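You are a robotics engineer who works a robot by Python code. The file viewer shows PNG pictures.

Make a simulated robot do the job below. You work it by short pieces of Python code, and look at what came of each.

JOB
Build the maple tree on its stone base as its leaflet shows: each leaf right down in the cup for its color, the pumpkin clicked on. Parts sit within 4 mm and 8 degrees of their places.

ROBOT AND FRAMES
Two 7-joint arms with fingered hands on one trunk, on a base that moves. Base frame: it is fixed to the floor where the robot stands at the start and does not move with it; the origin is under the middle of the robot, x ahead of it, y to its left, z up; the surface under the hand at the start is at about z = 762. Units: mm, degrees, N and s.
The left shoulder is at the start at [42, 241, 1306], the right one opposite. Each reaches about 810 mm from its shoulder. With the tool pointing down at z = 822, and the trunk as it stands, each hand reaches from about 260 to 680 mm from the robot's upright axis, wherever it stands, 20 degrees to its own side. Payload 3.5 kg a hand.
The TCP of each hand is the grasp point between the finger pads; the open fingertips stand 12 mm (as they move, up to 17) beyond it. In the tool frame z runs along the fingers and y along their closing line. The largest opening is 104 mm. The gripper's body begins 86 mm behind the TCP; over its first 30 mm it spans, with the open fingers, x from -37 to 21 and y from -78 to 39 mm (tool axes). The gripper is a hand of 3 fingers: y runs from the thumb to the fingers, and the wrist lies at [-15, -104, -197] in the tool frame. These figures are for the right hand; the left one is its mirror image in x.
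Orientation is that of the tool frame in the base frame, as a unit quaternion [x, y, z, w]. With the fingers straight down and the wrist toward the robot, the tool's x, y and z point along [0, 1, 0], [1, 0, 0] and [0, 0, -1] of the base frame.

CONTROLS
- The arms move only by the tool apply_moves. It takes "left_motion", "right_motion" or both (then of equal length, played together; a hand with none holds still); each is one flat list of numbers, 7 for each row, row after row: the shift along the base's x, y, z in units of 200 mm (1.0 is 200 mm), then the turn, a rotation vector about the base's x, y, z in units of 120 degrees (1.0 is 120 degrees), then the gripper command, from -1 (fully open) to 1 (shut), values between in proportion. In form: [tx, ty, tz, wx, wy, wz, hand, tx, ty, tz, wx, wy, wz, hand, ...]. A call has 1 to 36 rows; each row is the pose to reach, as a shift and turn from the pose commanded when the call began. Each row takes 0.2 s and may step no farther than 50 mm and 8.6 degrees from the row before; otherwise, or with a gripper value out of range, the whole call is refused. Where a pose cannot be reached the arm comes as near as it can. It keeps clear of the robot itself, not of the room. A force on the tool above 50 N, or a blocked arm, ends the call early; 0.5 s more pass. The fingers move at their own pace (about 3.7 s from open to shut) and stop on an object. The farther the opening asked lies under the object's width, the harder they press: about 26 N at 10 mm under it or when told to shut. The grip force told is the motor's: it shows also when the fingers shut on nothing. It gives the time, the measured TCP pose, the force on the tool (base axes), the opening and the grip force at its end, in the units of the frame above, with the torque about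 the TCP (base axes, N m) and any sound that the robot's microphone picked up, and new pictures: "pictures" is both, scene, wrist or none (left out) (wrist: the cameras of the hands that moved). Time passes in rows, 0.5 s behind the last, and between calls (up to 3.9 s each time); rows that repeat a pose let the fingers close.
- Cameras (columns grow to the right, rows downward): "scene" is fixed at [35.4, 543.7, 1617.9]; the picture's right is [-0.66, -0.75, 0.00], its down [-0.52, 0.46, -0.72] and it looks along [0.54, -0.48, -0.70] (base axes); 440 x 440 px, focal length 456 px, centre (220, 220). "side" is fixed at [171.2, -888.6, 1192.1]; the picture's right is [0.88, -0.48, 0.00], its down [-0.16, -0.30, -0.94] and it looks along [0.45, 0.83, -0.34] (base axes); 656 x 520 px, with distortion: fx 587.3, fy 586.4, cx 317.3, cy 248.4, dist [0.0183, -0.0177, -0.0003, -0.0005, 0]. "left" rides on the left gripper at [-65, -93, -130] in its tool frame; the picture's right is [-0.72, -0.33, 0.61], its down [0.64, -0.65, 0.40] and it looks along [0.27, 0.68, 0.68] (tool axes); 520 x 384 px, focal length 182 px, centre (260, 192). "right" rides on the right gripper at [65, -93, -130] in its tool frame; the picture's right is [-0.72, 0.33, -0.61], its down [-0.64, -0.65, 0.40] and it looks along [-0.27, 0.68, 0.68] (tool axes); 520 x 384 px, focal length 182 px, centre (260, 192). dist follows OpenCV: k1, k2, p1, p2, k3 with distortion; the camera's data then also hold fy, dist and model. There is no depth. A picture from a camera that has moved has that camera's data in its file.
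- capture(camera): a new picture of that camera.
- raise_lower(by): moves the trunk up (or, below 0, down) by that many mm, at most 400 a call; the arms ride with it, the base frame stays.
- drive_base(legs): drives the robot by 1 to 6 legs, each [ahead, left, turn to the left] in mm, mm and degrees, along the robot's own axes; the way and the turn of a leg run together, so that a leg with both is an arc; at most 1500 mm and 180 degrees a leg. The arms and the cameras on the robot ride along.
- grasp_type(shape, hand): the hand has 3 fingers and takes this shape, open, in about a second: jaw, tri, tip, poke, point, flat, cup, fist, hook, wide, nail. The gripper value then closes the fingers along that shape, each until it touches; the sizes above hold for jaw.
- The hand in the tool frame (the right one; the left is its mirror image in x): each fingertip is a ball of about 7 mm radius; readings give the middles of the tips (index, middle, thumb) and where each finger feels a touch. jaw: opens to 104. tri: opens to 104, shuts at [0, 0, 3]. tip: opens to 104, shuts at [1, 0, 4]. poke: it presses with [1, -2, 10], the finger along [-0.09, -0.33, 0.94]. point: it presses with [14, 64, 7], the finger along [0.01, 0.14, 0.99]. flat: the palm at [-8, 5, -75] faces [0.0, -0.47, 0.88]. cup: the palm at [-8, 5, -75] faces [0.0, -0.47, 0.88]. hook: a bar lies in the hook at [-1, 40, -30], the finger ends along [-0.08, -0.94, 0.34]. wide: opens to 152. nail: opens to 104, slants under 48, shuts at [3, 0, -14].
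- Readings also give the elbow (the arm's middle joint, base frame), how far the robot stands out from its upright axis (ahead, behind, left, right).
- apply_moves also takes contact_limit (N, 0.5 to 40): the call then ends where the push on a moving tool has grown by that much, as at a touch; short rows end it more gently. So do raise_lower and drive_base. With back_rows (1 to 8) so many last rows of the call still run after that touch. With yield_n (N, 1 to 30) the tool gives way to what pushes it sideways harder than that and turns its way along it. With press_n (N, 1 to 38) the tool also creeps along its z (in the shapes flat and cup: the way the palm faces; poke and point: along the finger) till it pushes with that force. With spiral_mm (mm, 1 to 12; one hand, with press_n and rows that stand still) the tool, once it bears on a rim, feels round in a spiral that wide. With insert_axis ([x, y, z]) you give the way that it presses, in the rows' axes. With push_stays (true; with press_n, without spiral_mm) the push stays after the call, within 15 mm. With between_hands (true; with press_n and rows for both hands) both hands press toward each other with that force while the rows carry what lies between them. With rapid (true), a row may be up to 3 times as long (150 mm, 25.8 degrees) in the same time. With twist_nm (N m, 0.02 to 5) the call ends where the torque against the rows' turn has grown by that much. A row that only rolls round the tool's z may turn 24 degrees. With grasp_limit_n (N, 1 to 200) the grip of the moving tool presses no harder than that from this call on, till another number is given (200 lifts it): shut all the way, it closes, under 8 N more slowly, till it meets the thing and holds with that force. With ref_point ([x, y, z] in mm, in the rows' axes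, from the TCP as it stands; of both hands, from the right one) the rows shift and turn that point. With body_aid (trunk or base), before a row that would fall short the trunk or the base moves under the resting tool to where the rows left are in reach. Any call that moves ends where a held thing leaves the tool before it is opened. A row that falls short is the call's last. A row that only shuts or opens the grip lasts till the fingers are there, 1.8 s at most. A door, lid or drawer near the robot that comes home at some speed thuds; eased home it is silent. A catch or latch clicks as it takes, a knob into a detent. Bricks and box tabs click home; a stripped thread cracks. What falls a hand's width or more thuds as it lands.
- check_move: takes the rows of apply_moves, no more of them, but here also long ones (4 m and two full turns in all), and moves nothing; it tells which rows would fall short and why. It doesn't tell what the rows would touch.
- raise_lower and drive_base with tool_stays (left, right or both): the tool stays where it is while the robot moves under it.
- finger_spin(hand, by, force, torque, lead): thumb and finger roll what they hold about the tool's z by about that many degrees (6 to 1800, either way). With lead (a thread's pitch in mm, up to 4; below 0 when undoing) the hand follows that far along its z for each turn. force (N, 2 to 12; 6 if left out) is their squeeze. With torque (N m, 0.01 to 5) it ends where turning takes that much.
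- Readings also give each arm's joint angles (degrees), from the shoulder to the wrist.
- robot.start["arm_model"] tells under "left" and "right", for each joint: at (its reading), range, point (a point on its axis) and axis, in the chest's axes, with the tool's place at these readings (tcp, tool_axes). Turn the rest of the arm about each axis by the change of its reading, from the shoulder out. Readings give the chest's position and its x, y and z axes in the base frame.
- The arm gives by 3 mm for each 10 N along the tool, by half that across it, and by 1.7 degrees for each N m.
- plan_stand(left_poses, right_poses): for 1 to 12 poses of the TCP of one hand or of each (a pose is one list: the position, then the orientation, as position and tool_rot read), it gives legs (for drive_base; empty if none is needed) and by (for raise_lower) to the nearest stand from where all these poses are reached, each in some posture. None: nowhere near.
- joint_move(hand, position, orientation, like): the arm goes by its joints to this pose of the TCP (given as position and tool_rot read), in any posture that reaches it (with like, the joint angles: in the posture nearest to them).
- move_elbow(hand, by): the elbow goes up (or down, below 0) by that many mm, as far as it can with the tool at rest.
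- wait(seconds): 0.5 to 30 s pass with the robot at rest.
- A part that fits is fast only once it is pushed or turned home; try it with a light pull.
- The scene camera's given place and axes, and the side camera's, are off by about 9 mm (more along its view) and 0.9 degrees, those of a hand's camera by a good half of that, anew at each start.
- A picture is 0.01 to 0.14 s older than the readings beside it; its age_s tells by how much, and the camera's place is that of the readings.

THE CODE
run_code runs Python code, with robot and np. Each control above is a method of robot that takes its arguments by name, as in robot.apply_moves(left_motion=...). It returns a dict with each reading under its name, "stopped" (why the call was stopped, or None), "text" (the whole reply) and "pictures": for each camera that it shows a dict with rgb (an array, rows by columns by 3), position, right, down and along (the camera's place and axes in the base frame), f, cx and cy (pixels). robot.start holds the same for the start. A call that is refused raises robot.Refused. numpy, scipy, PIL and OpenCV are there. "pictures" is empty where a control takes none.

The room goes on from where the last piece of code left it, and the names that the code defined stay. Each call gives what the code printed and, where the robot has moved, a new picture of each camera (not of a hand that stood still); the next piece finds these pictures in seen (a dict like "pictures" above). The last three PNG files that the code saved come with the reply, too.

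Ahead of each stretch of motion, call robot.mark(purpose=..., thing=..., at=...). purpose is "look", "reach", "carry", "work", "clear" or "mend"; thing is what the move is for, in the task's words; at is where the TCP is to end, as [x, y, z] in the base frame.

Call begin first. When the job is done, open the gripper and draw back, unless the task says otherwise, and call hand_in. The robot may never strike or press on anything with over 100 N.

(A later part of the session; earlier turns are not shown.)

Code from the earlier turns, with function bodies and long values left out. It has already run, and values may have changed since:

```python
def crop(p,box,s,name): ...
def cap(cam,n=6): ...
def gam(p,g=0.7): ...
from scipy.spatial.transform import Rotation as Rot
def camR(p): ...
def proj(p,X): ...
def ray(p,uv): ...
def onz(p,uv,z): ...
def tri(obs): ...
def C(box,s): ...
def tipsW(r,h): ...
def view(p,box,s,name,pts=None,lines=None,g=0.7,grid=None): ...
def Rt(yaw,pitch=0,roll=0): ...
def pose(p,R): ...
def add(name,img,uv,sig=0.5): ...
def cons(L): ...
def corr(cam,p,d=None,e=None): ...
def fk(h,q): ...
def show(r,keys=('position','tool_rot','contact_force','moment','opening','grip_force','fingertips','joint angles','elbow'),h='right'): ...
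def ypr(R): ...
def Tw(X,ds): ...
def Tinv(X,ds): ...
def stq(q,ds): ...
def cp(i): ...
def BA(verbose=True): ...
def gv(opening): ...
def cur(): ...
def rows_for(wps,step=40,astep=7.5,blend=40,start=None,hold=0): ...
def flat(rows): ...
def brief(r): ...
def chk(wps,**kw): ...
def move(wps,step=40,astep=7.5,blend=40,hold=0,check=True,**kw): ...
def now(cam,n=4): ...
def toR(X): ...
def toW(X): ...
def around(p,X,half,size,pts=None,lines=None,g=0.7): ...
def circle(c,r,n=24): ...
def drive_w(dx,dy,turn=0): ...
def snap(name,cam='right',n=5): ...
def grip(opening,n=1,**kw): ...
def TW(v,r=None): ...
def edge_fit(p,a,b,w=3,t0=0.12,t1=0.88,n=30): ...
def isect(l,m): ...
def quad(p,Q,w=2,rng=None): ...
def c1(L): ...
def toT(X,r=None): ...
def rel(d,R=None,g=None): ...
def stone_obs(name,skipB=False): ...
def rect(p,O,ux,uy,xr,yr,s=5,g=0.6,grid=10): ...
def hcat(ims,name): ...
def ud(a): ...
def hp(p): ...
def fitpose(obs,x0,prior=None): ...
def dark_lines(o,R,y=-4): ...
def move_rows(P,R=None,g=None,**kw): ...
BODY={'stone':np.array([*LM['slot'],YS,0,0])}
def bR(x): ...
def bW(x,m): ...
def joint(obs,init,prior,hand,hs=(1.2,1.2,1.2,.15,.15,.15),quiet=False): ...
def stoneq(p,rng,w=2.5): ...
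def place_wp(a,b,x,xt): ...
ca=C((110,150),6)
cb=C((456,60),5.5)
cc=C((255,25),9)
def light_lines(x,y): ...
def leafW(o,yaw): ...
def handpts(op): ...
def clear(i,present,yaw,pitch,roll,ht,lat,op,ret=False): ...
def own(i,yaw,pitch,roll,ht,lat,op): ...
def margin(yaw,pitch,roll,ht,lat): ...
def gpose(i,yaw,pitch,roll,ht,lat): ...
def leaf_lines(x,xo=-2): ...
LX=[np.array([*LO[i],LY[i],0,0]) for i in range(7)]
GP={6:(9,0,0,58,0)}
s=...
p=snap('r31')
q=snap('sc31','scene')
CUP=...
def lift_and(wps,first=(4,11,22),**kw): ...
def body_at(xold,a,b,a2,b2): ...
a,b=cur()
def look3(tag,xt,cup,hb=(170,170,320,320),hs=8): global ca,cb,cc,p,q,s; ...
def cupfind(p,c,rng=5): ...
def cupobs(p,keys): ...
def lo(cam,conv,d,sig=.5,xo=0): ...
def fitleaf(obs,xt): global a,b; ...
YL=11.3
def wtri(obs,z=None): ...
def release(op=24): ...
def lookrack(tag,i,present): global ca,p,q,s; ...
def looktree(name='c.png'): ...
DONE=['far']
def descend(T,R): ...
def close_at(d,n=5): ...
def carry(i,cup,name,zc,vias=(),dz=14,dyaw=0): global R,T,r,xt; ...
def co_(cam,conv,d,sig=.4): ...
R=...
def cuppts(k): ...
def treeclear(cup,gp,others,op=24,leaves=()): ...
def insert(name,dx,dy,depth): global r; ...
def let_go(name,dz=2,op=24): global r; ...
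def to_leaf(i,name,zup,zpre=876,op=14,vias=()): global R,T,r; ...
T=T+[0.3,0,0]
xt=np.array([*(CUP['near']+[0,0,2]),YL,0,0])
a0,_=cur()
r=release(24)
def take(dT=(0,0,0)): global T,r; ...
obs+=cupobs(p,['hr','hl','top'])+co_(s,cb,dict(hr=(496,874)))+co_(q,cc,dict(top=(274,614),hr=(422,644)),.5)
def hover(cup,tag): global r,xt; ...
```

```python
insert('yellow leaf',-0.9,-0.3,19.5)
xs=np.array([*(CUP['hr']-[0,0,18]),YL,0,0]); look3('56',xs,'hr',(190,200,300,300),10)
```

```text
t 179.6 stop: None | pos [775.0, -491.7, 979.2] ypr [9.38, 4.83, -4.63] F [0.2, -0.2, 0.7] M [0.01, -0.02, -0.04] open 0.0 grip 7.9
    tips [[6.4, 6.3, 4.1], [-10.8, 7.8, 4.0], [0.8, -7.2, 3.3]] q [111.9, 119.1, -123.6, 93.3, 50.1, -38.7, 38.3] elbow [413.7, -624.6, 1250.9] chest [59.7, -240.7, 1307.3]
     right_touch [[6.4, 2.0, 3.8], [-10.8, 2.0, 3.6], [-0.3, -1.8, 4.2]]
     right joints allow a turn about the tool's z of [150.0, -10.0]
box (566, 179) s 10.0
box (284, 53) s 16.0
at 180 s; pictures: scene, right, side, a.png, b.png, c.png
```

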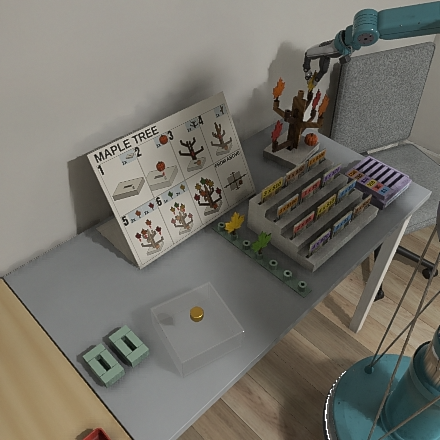

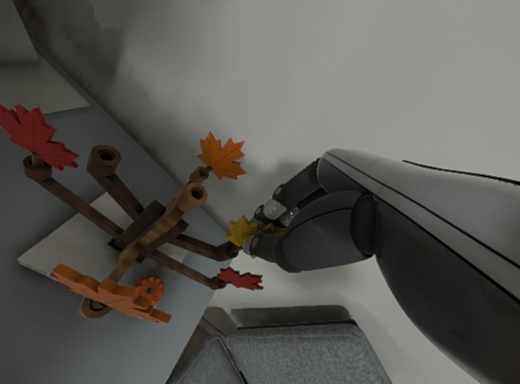

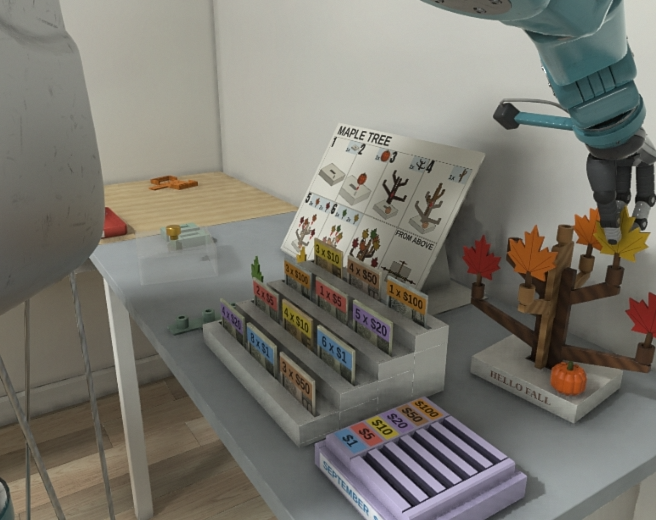

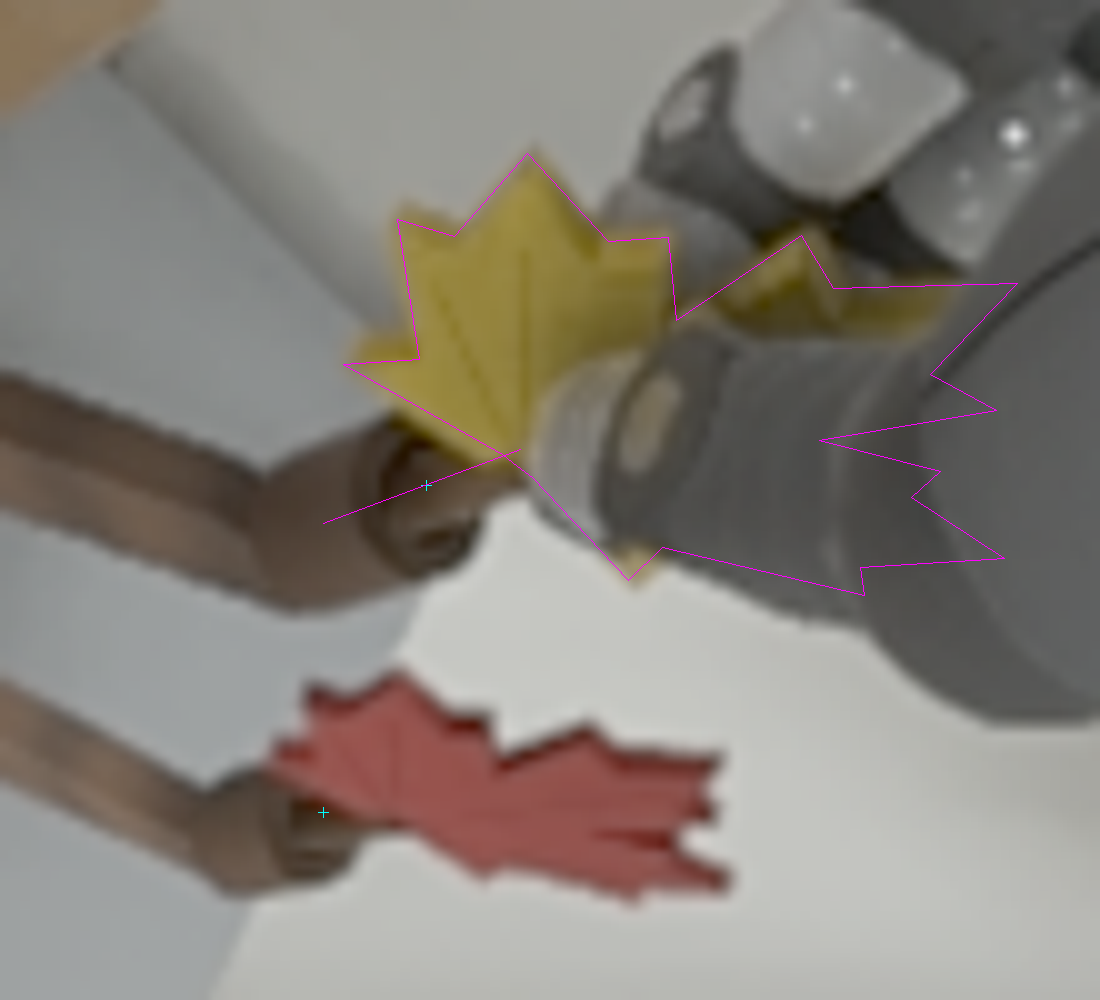

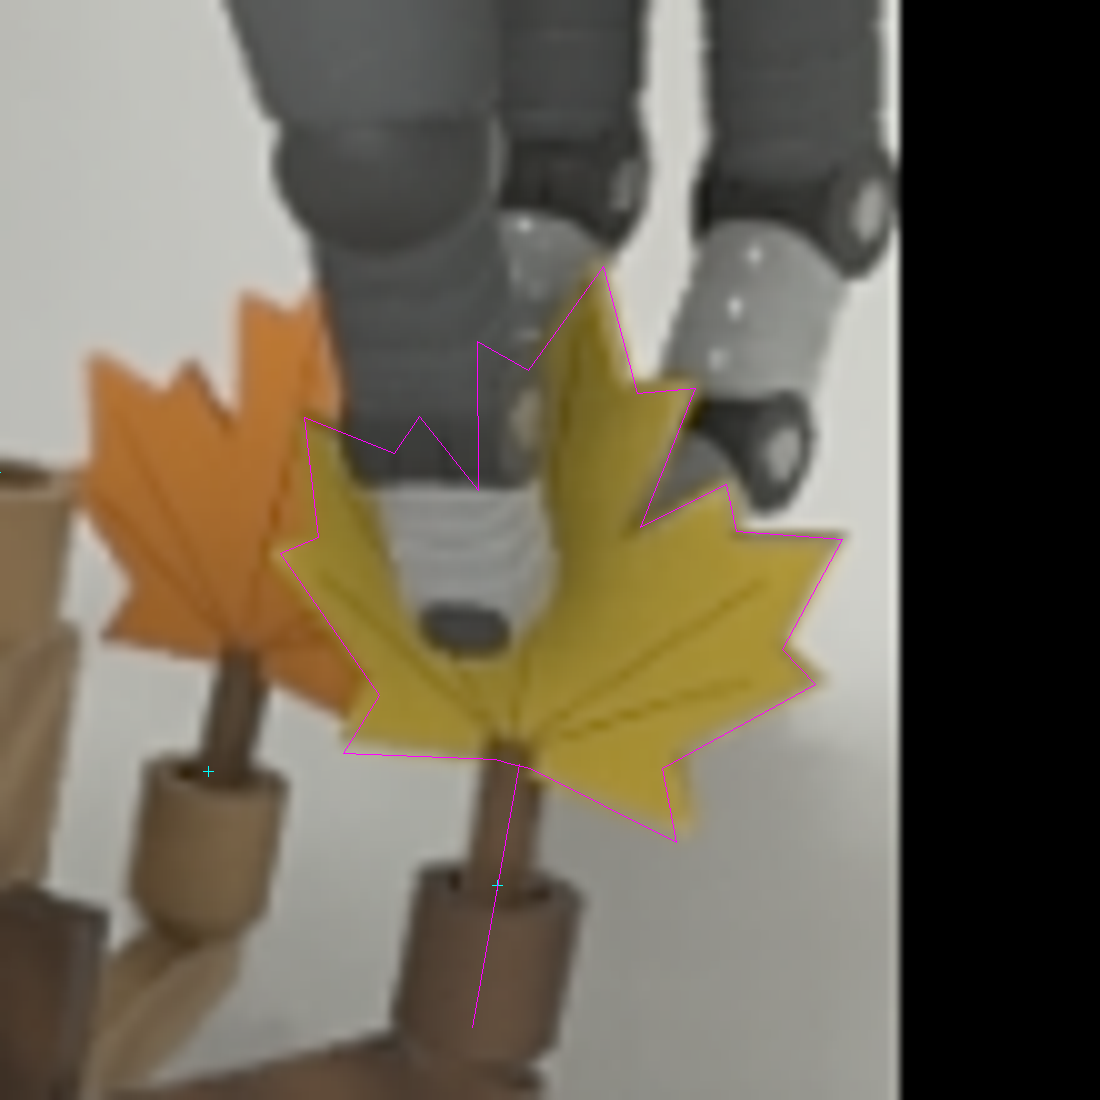

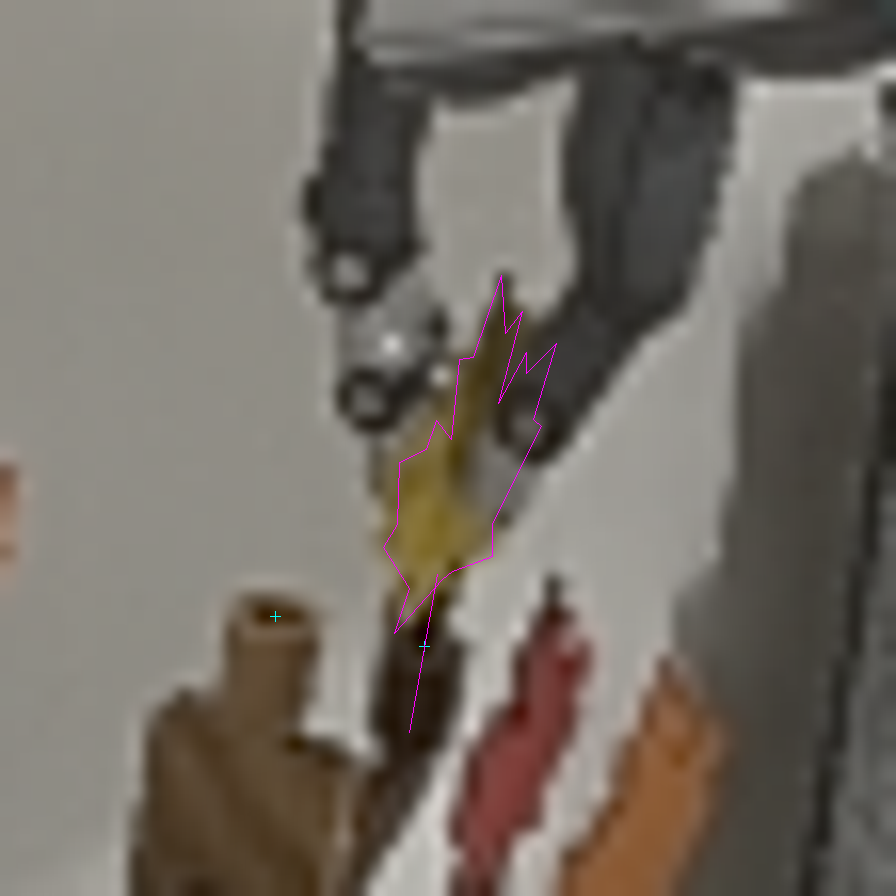

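```python
a0,_=cur(); robot.mark(purpose='clear',thing='yellow leaf',at=[float(x) for x in a0])
r=release(24); assert r['right_opening']>17
DONE.append('hr'); GP[5]=(-7,5,-4,58,1); print(margin(*GP[5]),own(5,*GP[5],20))
to_leaf(5,'yellow leaf',1052,op=20,vias=[(740,-350,1040),(660,-160,990)])
print(T,ypr(R))
lookrack('57',5,[3,5]); looktree()
```

```text
t 181.5 stop: None | pos [775.1, -491.6, 979.0] ypr [9.38, 4.83, -4.63] F [0.4, 0.4, 0.6] M [0.01, 0.03, 0.02] open 23.3 grip 0.0
    tips [[5.8, 18.9, 3.0], [-10.7, 18.7, 4.3], [-1.5, -19.2, 2.7]] q [111.9, 119.1, -123.6, 93.3, 50.1, -38.7, 38.3] elbow [413.7, -624.6, 1250.9] chest [59.8, -240.7, 1307.3]
     left_mean force [-0.01, -0.21, 0.22]
     right_mean force [-0.01, -0.14, 0.25]
     right joints allow a turn about the tool's z of [150.0, -10.0]
5.995397665237128 8.467913556208824
t 185.4 stop: None | pos [607.2, -29.4, 874.5] ypr [-6.9, 4.71, -4.02] F [-0.2, -0.4, 0.6] M [-0.01, 0.02, 0.0] open 21.5 grip 0.1
    tips [[5.6, 16.9, 3.8], [-10.8, 17.5, 4.2], [-0.2, -17.7, 3.0]] q [80.7, 30.4, -118.8, 79.5, 47.5, -79.7, 128.2] elbow [523.7, -233.6, 1230.8] chest [59.8, -240.7, 1306.6]
     right joints allow a turn about the tool's z of [60.0, -90.0]
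[607.5 -29.6 815.9] [-7.0, 5.0, -4.0]
box (194, 178) s 8.0
box (253, 208) s 6.4
at 185 s; pictures: scene, right, side, a.png, b.png, c.png
```

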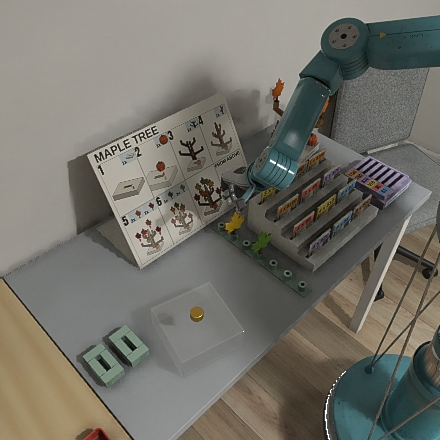

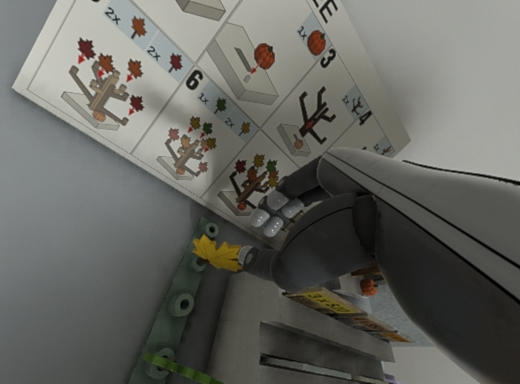

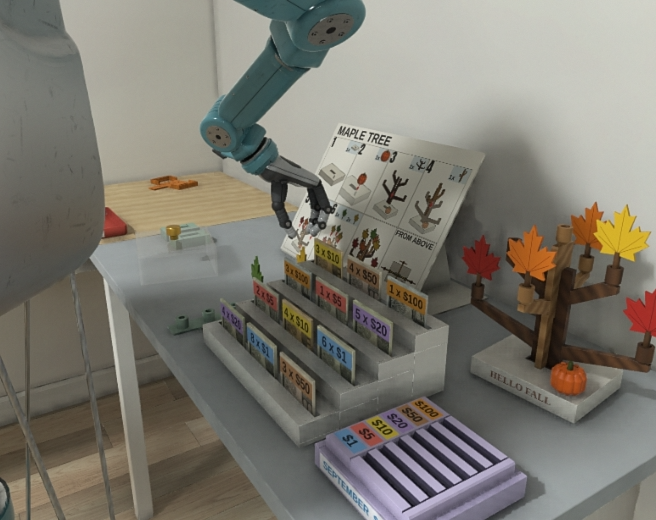

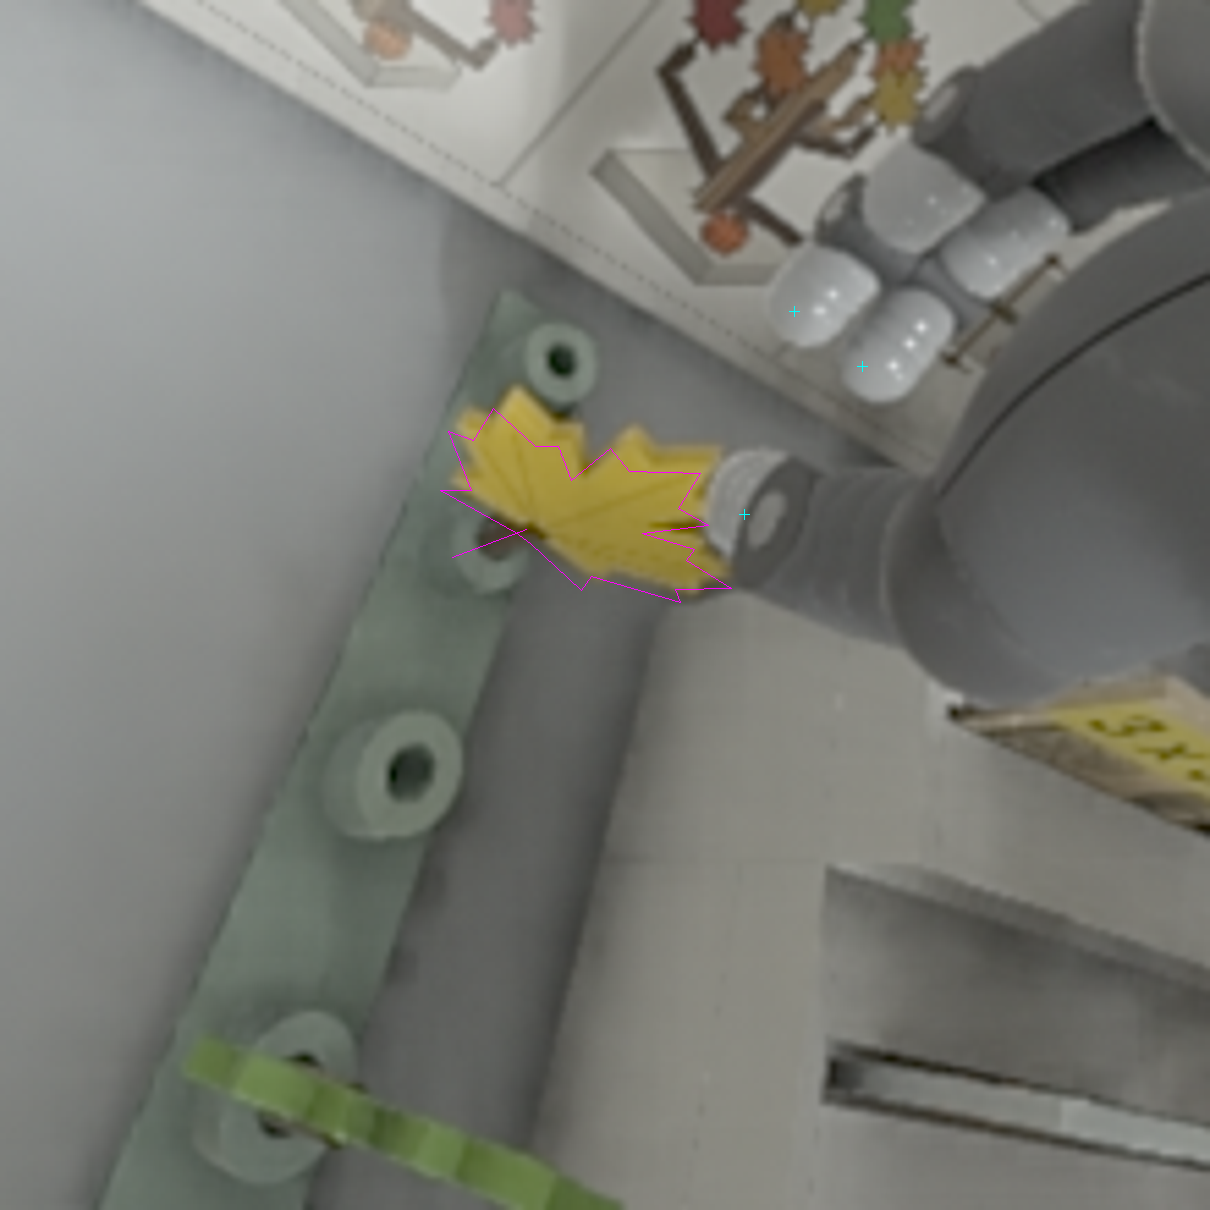

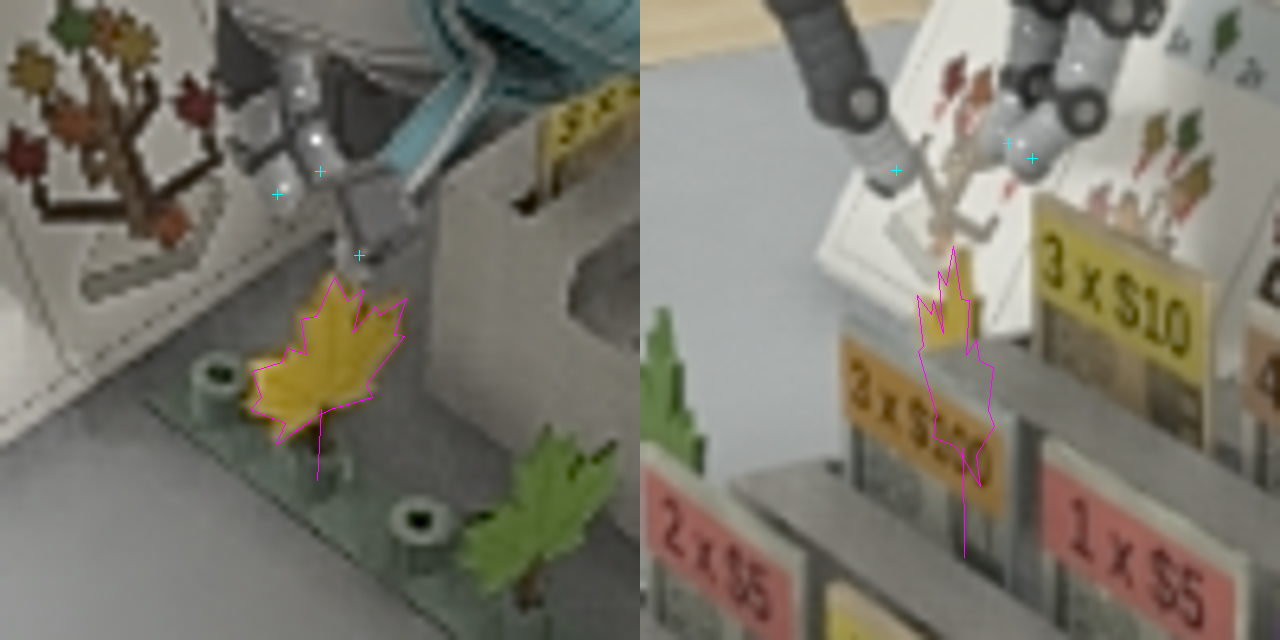

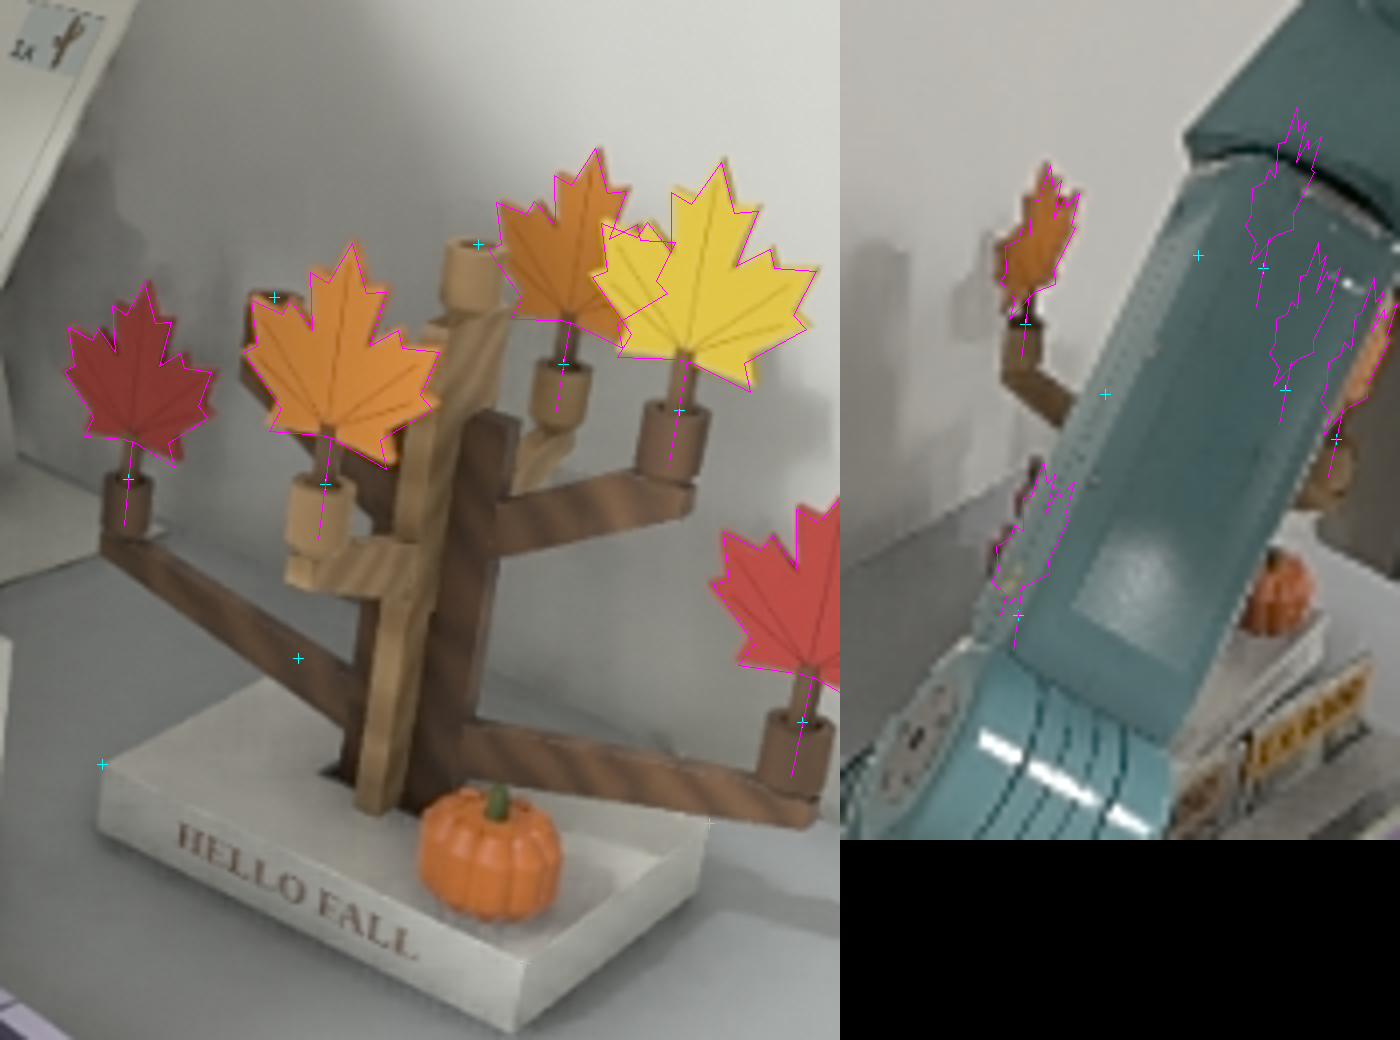

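```python
take((0.4,0,0))
LX[5][0]+=1.0; LX[5][1]-=1.0
carry(5,'hl','yellow leaf',1036,vias=[(695,-220,1028)],dyaw=2)
look3('58',xt,'hl',(190,200,300,300),10)
```

```text
t 188.3 stop: None | pos [607.7, -29.0, 817.4] ypr [-7.22, 5.11, -3.74] F [-1.0, 1.1, 0.0] M [0.0, -0.01, -0.02] open 21.5 grip 0.0
    tips [[5.6, 16.9, 3.8], [-10.8, 17.5, 4.2], [-0.2, -17.7, 3.0]] q [72.4, 25.5, -118.2, 67.6, 44.2, -73.8, 128.9] elbow [504.1, -224.9, 1191.4] chest [59.9, -240.6, 1306.6]
     right joints allow a turn about the tool's z of [40.0, -140.0]
t 190.7 stop: None | pos [608.1, -29.1, 816.7] ypr [-7.22, 5.27, -3.73] F [0.2, -1.0, -0.6] M [-0.04, 0.01, 0.01] open 0.9 grip 8.0
    tips [[7.8, 3.3, 4.1], [-10.9, 5.0, 4.5], [0.4, -9.4, 2.9]] q [72.2, 25.4, -118.2, 67.4, 44.2, -73.7, 128.9] elbow [504.7, -223.8, 1190.4] chest [59.9, -240.6, 1306.6]
     left_mean force [0.03, -0.15, -0.06]
     right_mean force [0.06, -0.01, 0.01]
     right_touch [[5.8, -1.0, 3.7], [-11.5, -0.3, 3.4], [-0.5, -5.1, 2.3]]
     right joints allow a turn about the tool's z of [40.0, -140.0]
[ 750.6 -361.6 1012.2] [10.8, 5.27, -3.73]
t 194.8 stop: None | pos [750.8, -364.3, 1012.4] ypr [10.9, 4.99, -4.06] F [-0.2, 0.1, 0.2] M [0.01, 0.04, 0.02] open 0.8 grip 8.2
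    tips [[7.9, 3.8, 4.0], [-10.9, 5.0, 4.5], [0.9, -10.2, 2.7]] q [103.5, 107.5, -117.3, 109.2, 40.1, -52.4, 64.1] elbow [460.6, -597.0, 1277.6] chest [59.5, -240.6, 1305.2]
     right_touch [[6.7, -0.3, 4.2], [-10.8, -0.4, 3.0], [1.1, -5.0, 2.5]]
     right joints allow a turn about the tool's z of [140.0, -30.0]
box (463, 155) s 10.0
box (261, 70) s 16.0
at 195 s; pictures: scene, right, side, a.png, b.png, c.png
```

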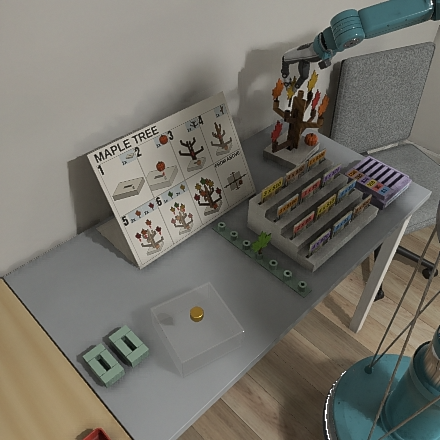

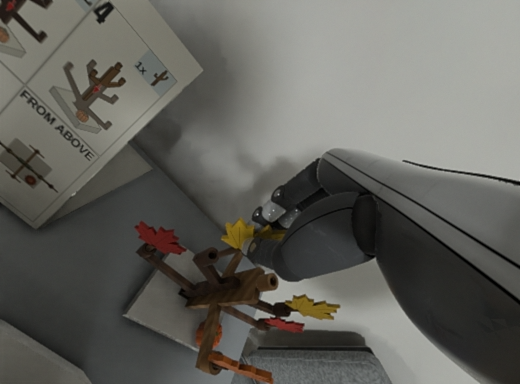

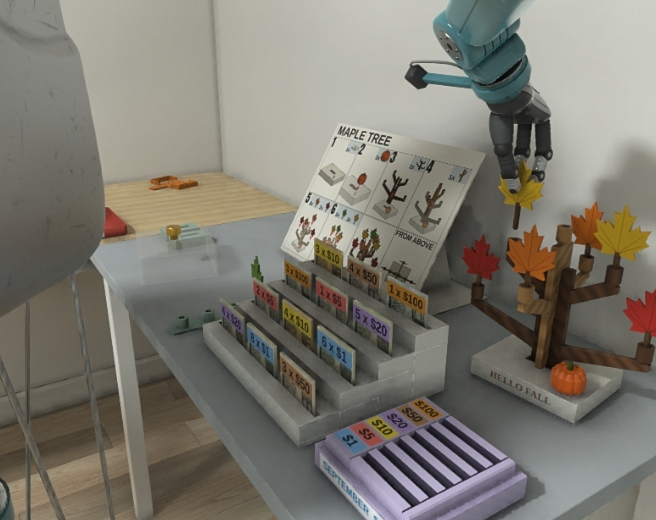

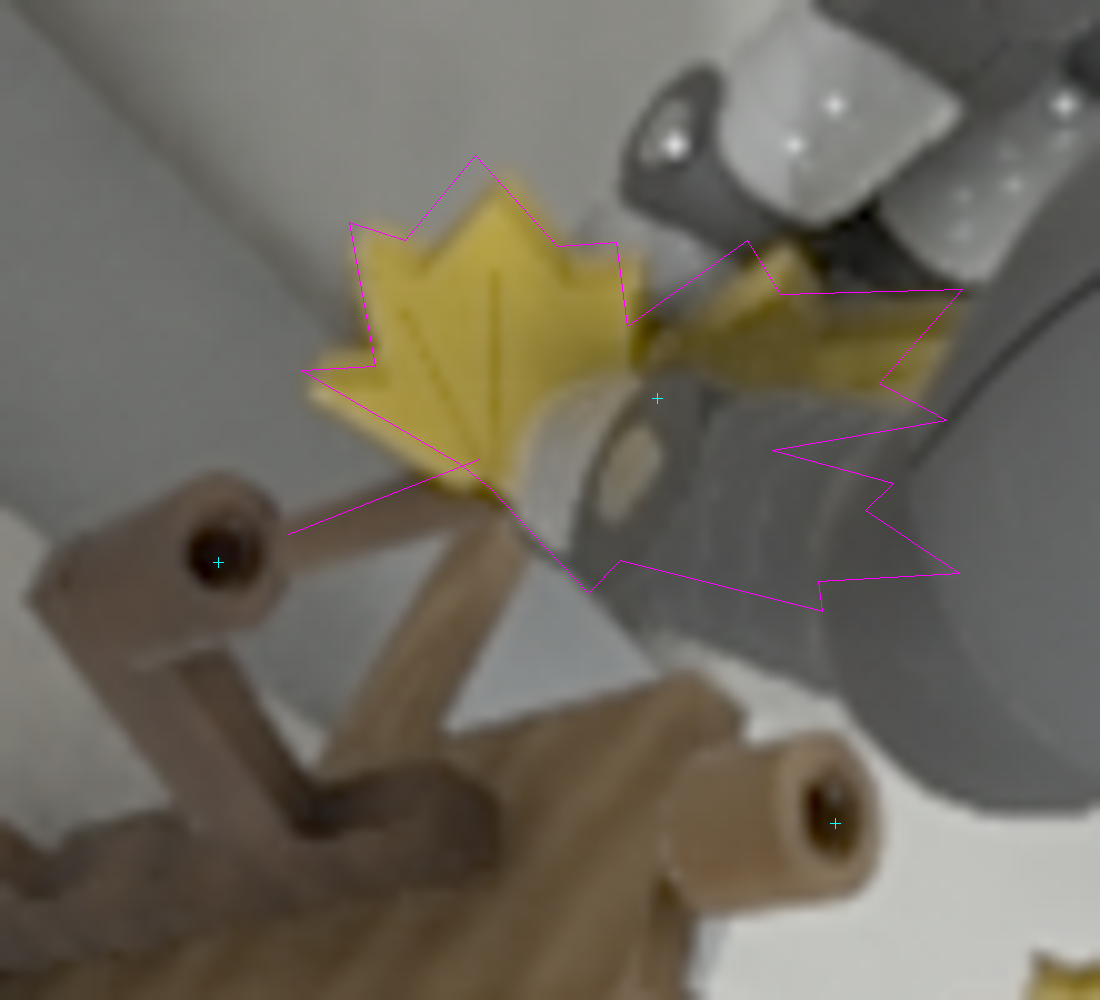

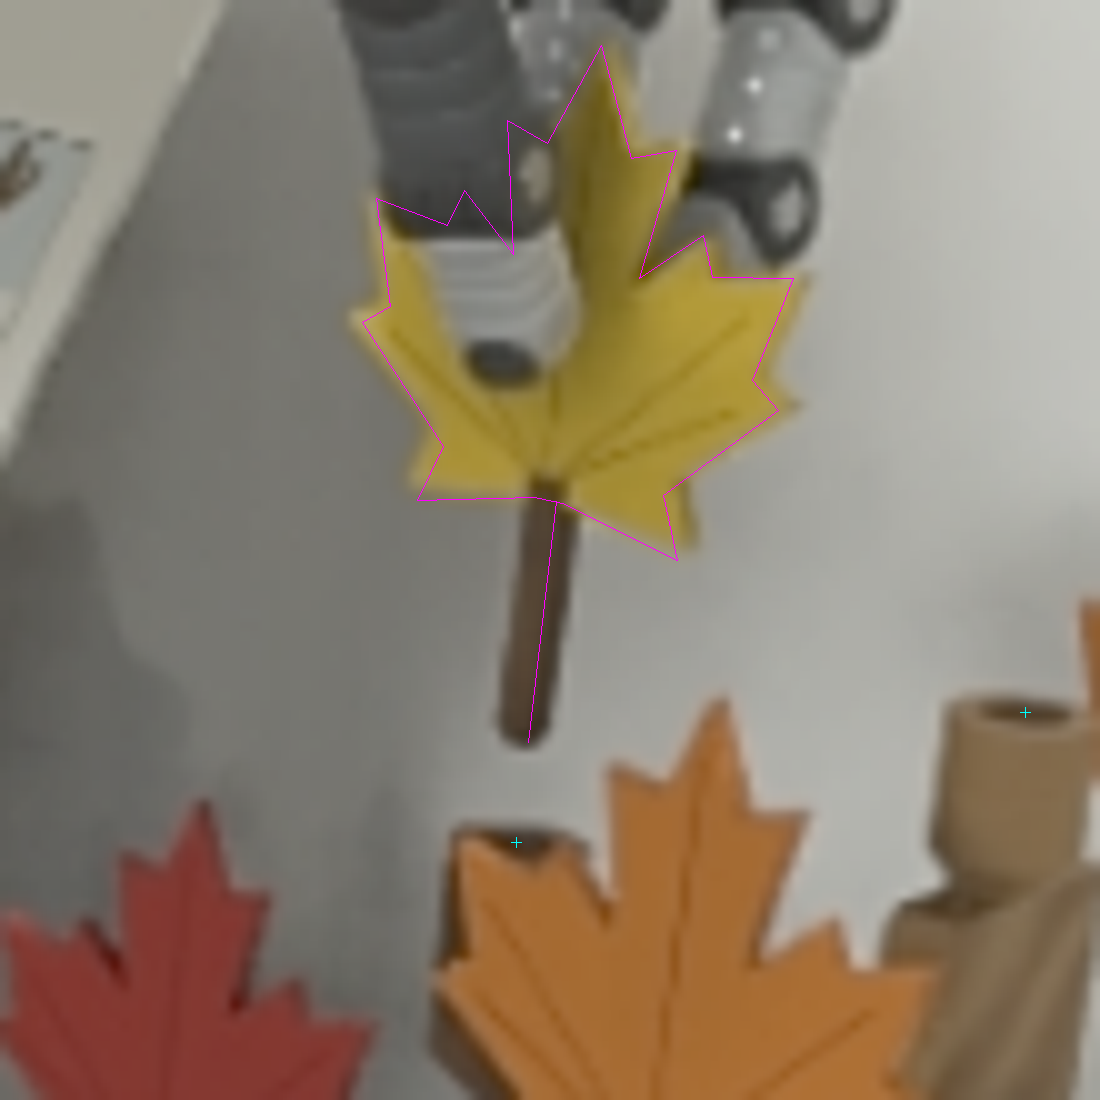

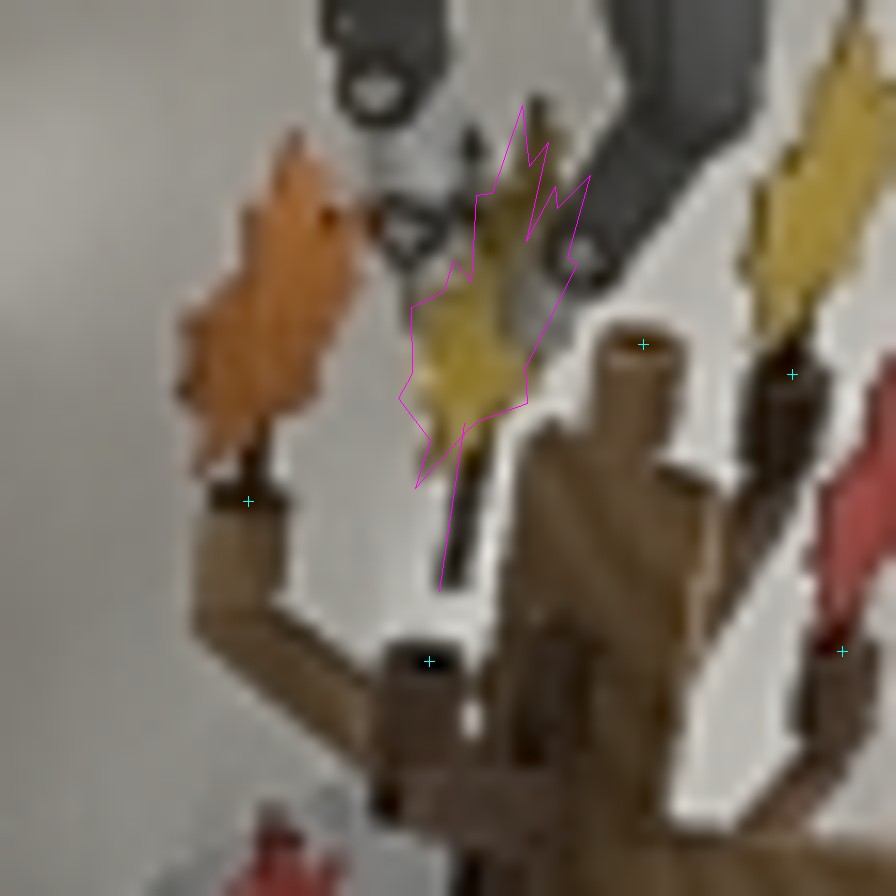

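```python
obs=lo('h',ca,dict(lA=(505,166),lB=(364,224),lC=(304,380)),.5,-.3)+lo('h',ca,dict(foot=(288,547)),.9)
obs+=lo(s,cb,dict(lA=(367,186),lB=(347,314),lC=(408,493),rA=(813,272),rB=(802,406),rC=(696,553),top=(607,32)),.5,-.2)+lo(s,cb,dict(foot=(523,740)),.5)
obs+=lo(q,cc,dict(foot=(452,583),top=(540,88)),.6)
obs+=cupobs(p,['hl','top'])+co_(s,cb,dict(hl=(519,841),top=(1023,711)))+co_(q,cc,dict(top=(642,342),hl=(425,659)),.5)
h=fitleaf(obs,xt); print(CUP['hl'])
hover('hl','59')
```

```text
hl [0.42, 0.6, -1.0]; top [0.5, -0.6, -0.8]; 
res [-1.9, 0.0, -0.3, 2.0, 1.4, -0.8, 0.3, -0.7, 1.3, 0.7, 2.0, 0.1, 1.1, -0.2, 0.0, -0.6, -1.3, -1.1, -1.7, -0.3, 1.3, 0.8, -0.9, -1.0, 0.6, 1.0, -1.3, 0.6, -0.3, -0.4, 1.1, -0.3, 0.1, 0.3, -0.5, 0.3, 0.2, 0.6, 0.7, 0.0]
hand d [-0.96, 1.85, 0.8, -0.07, -0.12, 0.15]
dark [765.04, -430.87, 757.46, -78.65, 0.19, 0.19] sd [0.39, 0.37, 0.33, 0.47, 0.16, 0.26]
light [764.31, -430.34, 777.36, -167.2, 0.09, -0.06] sd [0.57, 0.57, 0.31, 1.5, 0.23, 0.21]
leaf [748.77, -367.11, 951.45, 16.35, 0.41, 0.76] sd [0.5, 0.45, 0.25, 0.92, 0.53, 0.29]
hand [ 750.1 -365.2 1010.4] [10.95, 5.08, -4.03]
[ 751.5 -366.6  936.2]
[ 753.2 -363.2  999.1] [5.92, 5.47, -4.79]
t 195.8 stop: None | pos [752.5, -361.1, 998.3] ypr [5.84, 5.61, -4.68] F [0.7, -0.1, 0.9] M [-0.02, 0.0, 0.0] open 0.8 grip 7.7
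    tips [[7.9, 3.8, 4.0], [-10.9, 5.0, 4.5], [0.9, -10.2, 2.7]] q [103.4, 104.2, -120.8, 108.6, 35.1, -55.4, 74.3] elbow [474.4, -582.9, 1282.6] chest [59.7, -240.5, 1305.2]
     right_touch [[7.0, -2.0, 4.2], [-11.1, 0.0, 3.2], [0.9, -5.2, 2.9]]
     right joints allow a turn about the tool's z of [140.0, -30.0]
box (463, 155) s 10.0
box (261, 70) s 16.0
at 196 s; pictures: scene, right, side, a.png, b.png, c.png
```

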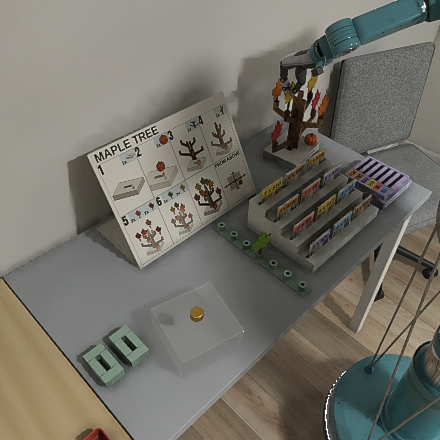

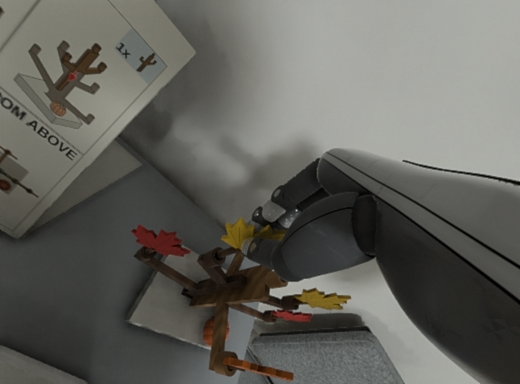

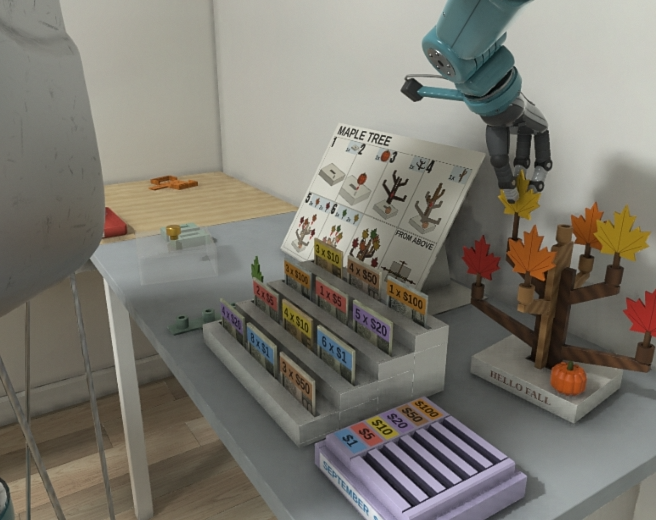

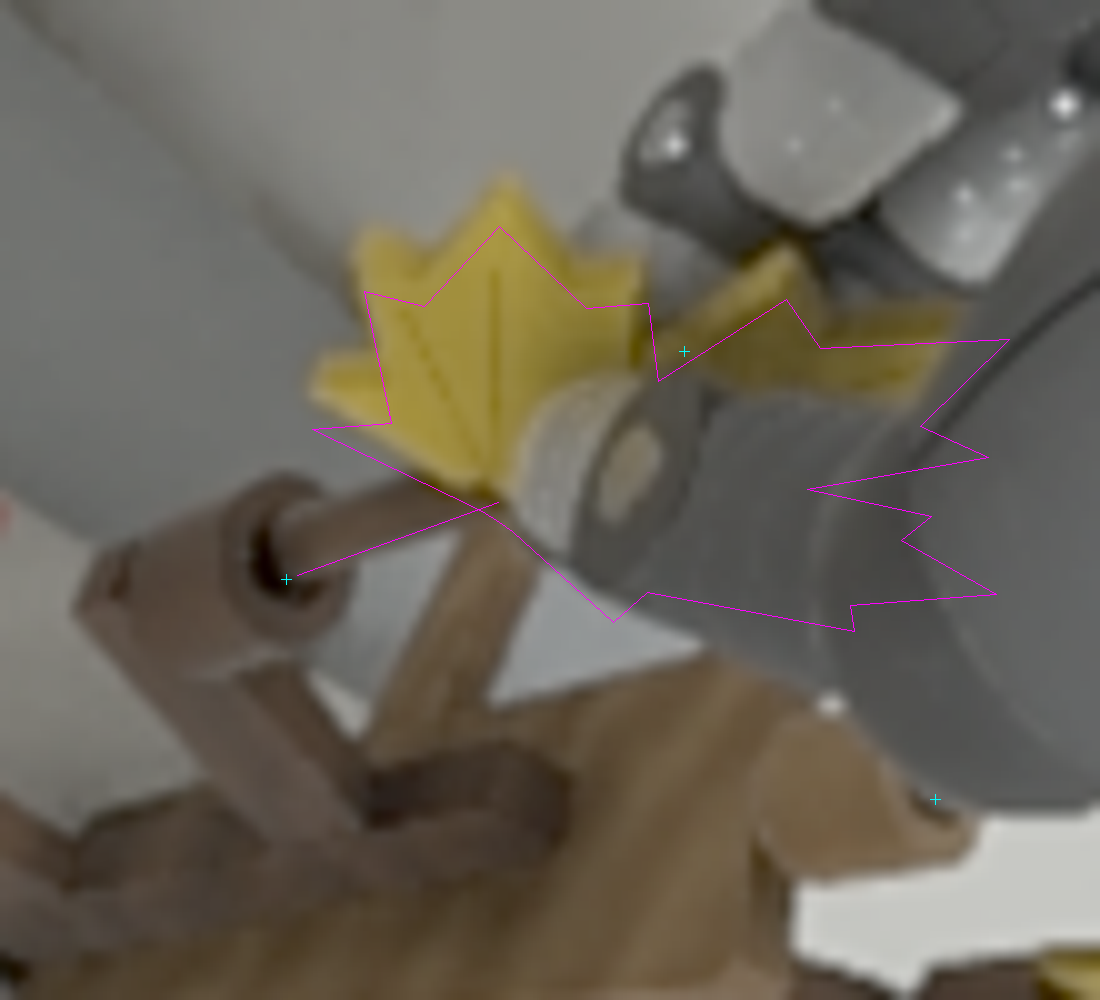

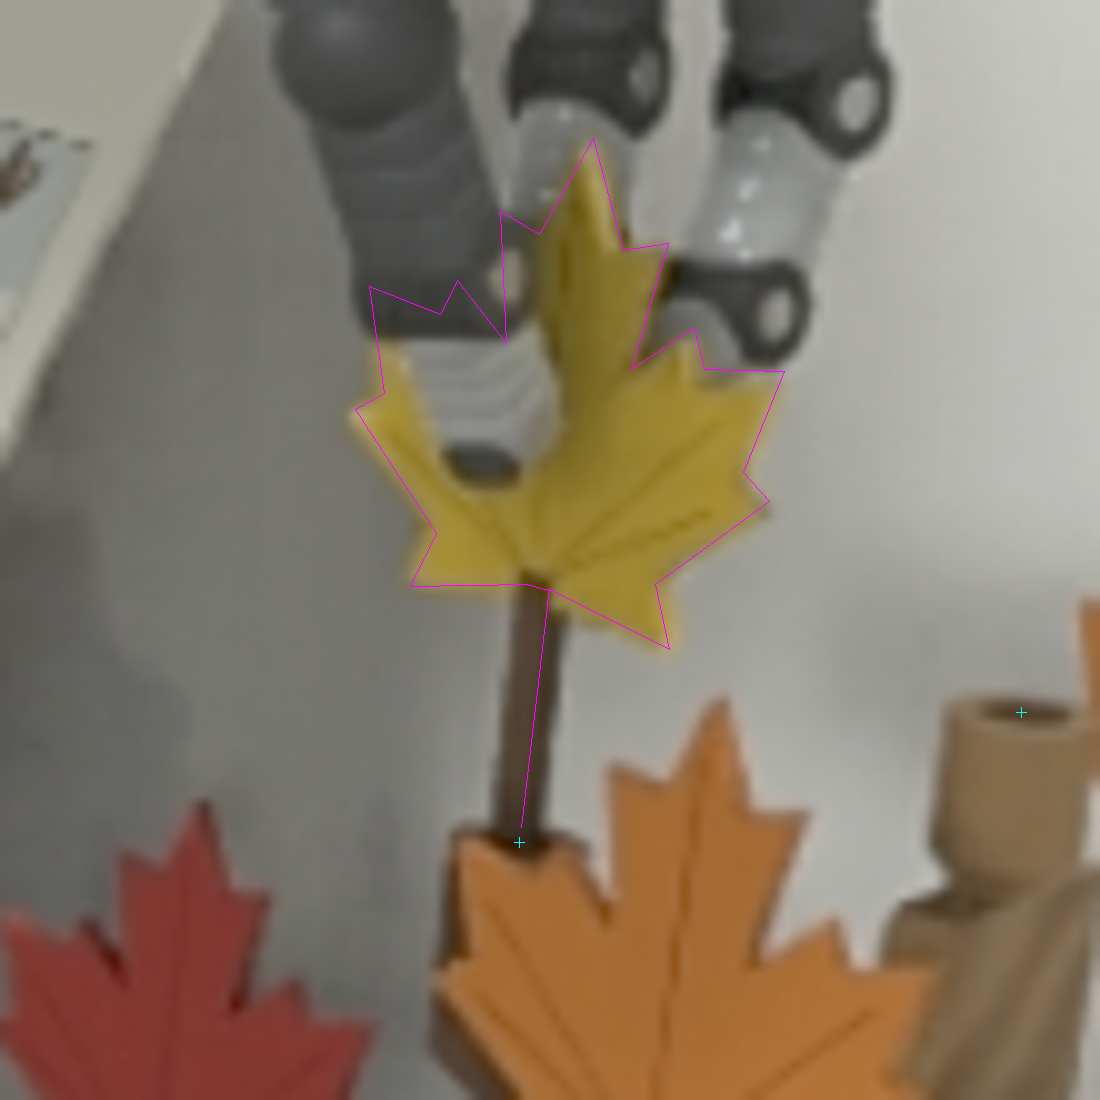

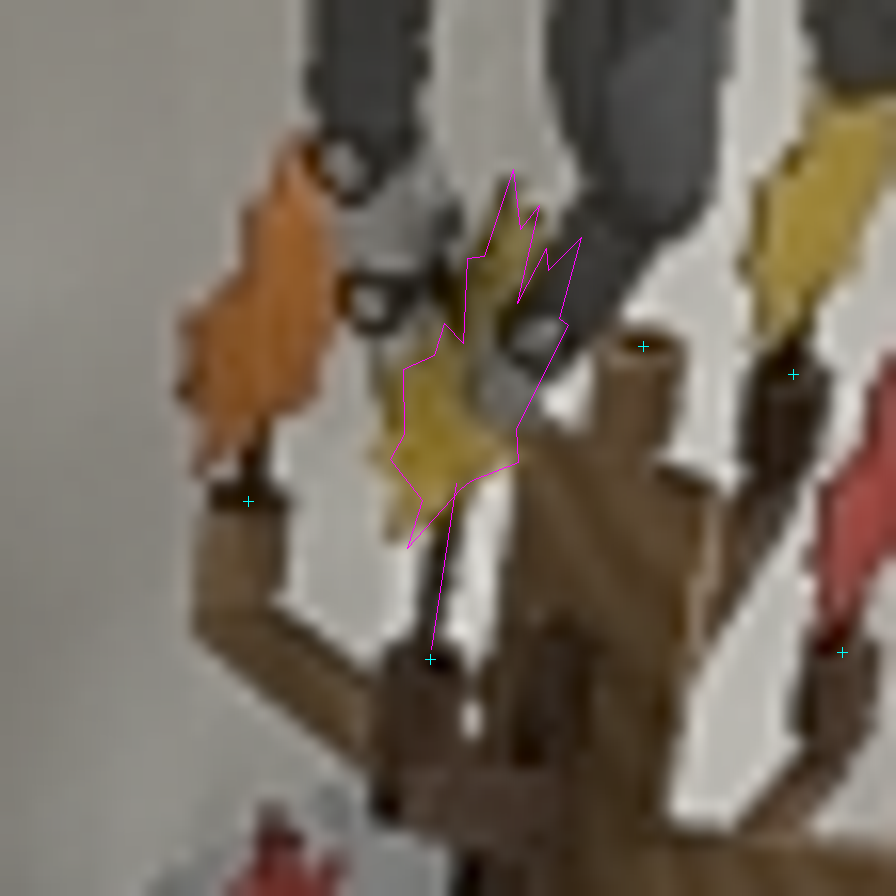

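```python
def insert(name,dx,dy,depth,dyaw=0):
    global r
    a0,R0=cur(); robot.mark(purpose='work',thing=name,at=[float(a0[0]+dx),float(a0[1]+dy),float(a0[2]-depth)])
    r=move_rows([[dx,dy,-.5]]+[[dx,dy,-z] for z in np.linspace(2.5,depth,7)],R=Rot.from_euler('z',dyaw,degrees=True)*R0 if dyaw else None,contact_limit=2.5)
insert('yellow leaf',-0.3,-0.6,18.5,2)
xs=np.array([*(CUP['hl']-[0,0,18]),YL,0,0]); look3('60',xs,'hl',(190,200,300,300),10)
```

```text
t 197.8 stop: None | pos [752.5, -361.4, 980.4] ypr [7.94, 5.45, -4.69] F [0.4, -0.5, 0.2] M [0.02, 0.02, -0.02] open 0.0 grip 8.1
    tips [[7.9, 3.8, 4.0], [-10.9, 5.0, 4.5], [0.9, -10.2, 2.7]] q [101.9, 103.1, -123.6, 106.9, 32.7, -50.9, 76.3] elbow [477.4, -583.0, 1284.3] chest [59.6, -240.5, 1305.2]
     right_touch [[7.1, -0.6, 3.9], [-12.2, -0.2, 3.7], [1.6, -5.1, 3.6]]
     right joints allow a turn about the tool's z of [150.0, -30.0]
box (463, 155) s 10.0
box (261, 70) s 16.0
at 198 s; pictures: scene, right, side, a.png, b.png, c.png
```

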